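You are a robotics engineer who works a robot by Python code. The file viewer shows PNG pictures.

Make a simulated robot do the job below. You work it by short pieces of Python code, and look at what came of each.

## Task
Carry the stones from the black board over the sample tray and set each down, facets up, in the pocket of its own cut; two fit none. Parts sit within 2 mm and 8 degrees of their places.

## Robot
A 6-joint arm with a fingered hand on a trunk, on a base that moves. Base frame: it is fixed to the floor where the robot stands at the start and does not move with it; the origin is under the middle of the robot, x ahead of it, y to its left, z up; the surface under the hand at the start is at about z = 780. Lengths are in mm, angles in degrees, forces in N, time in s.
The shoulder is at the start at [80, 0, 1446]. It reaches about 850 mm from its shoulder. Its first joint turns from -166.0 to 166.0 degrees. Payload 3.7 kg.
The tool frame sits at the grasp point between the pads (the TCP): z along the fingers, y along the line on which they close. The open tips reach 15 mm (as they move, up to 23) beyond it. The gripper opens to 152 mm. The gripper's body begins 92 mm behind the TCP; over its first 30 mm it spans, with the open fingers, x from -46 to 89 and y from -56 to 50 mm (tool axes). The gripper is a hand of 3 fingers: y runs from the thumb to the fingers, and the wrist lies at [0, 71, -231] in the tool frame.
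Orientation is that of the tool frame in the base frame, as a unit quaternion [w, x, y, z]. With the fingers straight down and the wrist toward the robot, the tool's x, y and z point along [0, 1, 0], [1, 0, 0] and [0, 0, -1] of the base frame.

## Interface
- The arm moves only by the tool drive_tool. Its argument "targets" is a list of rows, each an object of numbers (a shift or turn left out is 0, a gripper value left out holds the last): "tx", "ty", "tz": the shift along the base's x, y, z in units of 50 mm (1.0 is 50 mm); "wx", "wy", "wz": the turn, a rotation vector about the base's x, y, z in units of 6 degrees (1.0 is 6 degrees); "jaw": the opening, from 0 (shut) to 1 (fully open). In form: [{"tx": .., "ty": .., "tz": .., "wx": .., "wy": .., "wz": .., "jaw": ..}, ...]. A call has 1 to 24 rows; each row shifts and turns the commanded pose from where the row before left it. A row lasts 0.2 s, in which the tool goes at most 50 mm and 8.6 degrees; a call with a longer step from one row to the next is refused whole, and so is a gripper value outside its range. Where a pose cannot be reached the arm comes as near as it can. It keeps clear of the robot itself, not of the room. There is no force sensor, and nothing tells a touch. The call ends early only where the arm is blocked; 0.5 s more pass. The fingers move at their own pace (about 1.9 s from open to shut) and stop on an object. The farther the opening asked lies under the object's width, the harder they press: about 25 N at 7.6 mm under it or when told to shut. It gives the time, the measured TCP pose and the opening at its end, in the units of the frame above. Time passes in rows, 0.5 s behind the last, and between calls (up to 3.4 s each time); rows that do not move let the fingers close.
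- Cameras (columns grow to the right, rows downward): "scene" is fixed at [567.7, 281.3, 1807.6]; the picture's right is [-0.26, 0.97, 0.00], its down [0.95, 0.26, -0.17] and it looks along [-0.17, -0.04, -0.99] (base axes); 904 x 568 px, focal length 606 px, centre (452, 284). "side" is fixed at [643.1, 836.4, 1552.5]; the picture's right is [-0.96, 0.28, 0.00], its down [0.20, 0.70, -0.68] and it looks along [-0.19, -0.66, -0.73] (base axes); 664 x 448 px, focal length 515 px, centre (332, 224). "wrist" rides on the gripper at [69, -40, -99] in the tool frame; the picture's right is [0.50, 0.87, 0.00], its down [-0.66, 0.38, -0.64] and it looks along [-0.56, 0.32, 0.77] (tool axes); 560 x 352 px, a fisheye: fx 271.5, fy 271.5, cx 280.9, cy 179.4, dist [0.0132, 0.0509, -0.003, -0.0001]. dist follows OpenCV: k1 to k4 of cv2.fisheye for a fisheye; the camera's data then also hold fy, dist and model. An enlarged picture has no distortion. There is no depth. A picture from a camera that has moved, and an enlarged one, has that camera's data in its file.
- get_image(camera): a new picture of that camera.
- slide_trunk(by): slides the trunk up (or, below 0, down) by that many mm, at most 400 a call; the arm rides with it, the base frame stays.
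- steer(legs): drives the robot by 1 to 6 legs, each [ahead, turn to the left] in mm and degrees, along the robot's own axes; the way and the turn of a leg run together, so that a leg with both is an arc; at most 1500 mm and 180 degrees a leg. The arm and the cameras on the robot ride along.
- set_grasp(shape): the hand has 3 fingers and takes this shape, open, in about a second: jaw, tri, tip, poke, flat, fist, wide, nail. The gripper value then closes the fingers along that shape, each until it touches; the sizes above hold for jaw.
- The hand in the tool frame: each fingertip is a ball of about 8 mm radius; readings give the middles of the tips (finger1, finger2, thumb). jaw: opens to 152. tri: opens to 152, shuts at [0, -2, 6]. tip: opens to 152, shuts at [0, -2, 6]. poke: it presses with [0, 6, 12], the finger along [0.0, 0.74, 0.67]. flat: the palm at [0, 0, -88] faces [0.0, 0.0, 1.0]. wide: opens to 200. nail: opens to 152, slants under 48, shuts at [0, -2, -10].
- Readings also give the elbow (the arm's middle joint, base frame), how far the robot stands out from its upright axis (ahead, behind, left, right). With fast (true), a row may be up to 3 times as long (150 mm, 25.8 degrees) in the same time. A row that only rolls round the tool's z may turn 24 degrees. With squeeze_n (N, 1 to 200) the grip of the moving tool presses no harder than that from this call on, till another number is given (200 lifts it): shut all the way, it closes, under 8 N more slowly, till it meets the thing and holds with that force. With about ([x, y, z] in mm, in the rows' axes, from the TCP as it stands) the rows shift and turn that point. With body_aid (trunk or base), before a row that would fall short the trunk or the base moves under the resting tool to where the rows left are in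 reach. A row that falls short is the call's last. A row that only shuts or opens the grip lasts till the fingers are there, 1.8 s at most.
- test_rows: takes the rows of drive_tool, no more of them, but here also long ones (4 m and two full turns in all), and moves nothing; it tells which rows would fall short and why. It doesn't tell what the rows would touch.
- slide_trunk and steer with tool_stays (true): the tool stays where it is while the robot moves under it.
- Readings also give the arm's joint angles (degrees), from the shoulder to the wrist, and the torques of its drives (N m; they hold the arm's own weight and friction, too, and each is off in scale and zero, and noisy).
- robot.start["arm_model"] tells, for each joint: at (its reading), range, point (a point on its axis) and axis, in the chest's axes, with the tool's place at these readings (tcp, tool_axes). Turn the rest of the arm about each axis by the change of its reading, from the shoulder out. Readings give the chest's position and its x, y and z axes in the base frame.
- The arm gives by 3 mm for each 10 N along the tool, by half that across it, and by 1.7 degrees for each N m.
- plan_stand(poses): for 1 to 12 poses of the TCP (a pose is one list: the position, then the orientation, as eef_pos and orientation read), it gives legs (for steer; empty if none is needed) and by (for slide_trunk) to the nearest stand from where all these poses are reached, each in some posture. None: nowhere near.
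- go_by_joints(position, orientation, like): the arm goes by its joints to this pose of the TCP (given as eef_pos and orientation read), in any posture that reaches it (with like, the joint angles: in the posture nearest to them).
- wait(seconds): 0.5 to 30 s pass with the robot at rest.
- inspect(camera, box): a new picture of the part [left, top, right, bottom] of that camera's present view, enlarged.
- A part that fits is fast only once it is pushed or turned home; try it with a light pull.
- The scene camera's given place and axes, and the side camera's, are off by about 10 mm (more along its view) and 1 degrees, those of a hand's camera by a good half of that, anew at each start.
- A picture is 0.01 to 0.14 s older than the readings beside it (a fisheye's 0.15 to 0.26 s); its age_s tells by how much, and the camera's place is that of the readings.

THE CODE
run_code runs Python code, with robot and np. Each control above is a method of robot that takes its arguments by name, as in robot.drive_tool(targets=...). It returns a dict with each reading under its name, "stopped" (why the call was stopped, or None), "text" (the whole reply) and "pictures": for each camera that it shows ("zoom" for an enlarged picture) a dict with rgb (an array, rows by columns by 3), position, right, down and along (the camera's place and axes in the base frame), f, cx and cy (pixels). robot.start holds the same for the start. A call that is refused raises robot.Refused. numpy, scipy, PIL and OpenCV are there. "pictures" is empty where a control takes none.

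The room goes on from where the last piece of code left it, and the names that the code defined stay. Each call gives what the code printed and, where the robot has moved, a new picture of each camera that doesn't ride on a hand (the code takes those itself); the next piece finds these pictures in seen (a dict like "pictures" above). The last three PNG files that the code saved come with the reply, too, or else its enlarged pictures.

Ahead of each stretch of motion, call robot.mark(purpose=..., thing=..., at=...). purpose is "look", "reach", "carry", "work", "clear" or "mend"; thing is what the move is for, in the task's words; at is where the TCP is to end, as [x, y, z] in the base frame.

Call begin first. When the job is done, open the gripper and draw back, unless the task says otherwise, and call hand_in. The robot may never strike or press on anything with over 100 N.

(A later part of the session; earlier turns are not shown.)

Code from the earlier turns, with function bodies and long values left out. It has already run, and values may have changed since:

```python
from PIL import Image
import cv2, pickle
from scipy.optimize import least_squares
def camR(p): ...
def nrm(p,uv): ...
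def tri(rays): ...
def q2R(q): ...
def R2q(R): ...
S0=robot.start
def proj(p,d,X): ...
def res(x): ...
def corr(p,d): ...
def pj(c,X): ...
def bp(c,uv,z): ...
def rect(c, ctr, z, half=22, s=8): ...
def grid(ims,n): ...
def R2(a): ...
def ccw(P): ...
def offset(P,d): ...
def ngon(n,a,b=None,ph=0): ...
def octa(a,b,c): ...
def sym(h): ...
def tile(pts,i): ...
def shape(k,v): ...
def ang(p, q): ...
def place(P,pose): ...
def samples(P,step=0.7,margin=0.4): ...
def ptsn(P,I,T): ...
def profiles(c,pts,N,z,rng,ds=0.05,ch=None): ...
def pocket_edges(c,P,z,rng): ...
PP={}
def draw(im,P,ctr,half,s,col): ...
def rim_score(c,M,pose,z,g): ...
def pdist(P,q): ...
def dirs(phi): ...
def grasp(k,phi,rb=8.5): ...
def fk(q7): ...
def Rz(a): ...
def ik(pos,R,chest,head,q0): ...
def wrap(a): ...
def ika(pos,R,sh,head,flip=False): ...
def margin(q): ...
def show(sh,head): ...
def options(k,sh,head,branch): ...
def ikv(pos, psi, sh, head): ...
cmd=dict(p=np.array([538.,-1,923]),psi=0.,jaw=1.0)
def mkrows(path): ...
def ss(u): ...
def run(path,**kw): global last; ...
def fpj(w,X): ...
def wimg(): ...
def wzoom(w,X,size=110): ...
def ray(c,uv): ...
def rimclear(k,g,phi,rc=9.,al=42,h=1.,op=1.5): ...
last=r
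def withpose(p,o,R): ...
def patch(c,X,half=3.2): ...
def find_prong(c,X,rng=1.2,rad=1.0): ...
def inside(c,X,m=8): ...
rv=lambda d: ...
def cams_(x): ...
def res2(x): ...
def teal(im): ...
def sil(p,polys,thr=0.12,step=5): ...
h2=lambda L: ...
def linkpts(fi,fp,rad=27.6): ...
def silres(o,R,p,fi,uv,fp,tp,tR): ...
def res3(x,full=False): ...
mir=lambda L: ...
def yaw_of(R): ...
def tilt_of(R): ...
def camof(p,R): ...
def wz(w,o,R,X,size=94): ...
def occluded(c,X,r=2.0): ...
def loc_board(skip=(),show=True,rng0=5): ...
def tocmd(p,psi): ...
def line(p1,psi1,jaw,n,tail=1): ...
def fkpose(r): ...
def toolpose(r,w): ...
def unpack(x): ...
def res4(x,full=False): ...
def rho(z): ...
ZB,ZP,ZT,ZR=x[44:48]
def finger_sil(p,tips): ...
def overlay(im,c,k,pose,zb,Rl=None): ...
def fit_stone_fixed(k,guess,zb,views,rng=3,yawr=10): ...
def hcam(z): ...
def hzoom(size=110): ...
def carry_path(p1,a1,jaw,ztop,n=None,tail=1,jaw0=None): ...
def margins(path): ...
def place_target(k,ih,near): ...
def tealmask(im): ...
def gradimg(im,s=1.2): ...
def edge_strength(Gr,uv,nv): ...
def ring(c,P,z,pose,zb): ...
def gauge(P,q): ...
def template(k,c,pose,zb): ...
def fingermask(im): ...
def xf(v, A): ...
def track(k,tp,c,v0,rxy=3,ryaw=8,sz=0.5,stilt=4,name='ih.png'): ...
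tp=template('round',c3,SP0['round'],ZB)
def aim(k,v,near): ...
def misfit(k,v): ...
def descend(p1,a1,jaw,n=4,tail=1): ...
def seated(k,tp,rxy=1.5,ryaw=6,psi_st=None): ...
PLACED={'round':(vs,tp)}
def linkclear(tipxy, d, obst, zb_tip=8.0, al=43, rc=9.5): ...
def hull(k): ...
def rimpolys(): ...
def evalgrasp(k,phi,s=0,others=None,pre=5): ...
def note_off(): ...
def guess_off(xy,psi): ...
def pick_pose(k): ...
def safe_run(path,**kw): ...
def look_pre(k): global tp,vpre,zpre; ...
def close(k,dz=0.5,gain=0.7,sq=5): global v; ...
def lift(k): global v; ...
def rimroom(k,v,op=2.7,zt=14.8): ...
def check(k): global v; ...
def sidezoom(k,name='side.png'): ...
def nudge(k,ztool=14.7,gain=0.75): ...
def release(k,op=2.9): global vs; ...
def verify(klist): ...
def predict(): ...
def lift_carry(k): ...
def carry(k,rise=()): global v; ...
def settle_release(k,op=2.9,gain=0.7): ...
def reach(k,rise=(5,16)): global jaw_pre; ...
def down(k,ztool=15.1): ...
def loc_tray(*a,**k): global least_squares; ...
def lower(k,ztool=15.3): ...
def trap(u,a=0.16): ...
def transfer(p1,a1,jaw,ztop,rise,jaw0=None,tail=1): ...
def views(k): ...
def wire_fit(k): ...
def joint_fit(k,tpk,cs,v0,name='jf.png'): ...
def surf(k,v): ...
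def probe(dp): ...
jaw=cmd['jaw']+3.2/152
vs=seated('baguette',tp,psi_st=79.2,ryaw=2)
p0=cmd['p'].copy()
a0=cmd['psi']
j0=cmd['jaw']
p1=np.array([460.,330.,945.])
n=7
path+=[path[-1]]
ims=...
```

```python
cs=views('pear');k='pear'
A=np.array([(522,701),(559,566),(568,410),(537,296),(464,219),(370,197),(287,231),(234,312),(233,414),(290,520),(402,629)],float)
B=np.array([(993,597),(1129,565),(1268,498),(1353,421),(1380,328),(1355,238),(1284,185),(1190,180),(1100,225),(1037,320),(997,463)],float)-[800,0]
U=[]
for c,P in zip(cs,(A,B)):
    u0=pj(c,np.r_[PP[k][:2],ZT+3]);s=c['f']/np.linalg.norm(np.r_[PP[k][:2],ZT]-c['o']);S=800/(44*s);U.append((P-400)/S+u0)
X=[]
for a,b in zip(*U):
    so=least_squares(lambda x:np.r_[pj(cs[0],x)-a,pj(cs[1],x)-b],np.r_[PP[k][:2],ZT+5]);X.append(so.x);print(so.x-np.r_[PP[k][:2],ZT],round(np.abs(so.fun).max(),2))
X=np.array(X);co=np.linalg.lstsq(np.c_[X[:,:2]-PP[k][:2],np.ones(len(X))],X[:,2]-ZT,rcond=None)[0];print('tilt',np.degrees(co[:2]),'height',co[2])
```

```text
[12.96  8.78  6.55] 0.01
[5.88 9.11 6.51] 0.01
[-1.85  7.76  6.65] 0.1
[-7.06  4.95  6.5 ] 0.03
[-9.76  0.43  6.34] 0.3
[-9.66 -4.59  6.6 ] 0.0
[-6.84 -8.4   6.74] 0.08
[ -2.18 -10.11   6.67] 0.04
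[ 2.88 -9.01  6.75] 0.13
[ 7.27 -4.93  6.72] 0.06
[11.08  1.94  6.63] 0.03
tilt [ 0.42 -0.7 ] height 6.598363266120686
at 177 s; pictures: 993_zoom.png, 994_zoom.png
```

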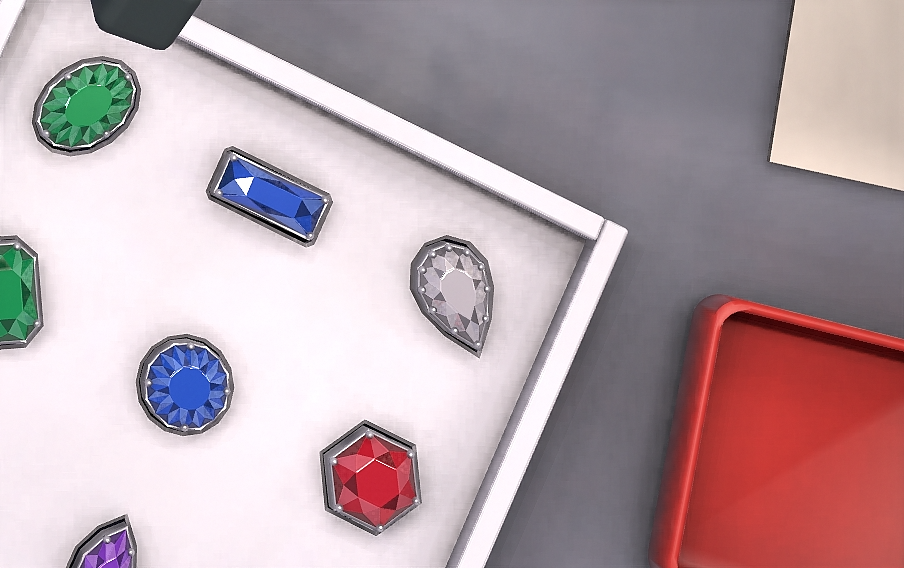

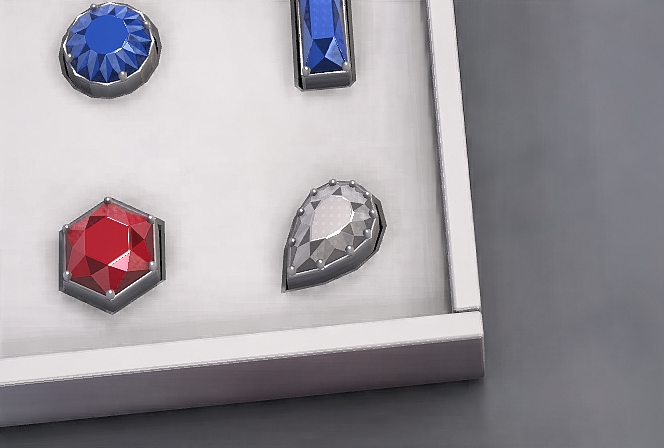

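Request:
hand_in()

```text
Handed in.
```

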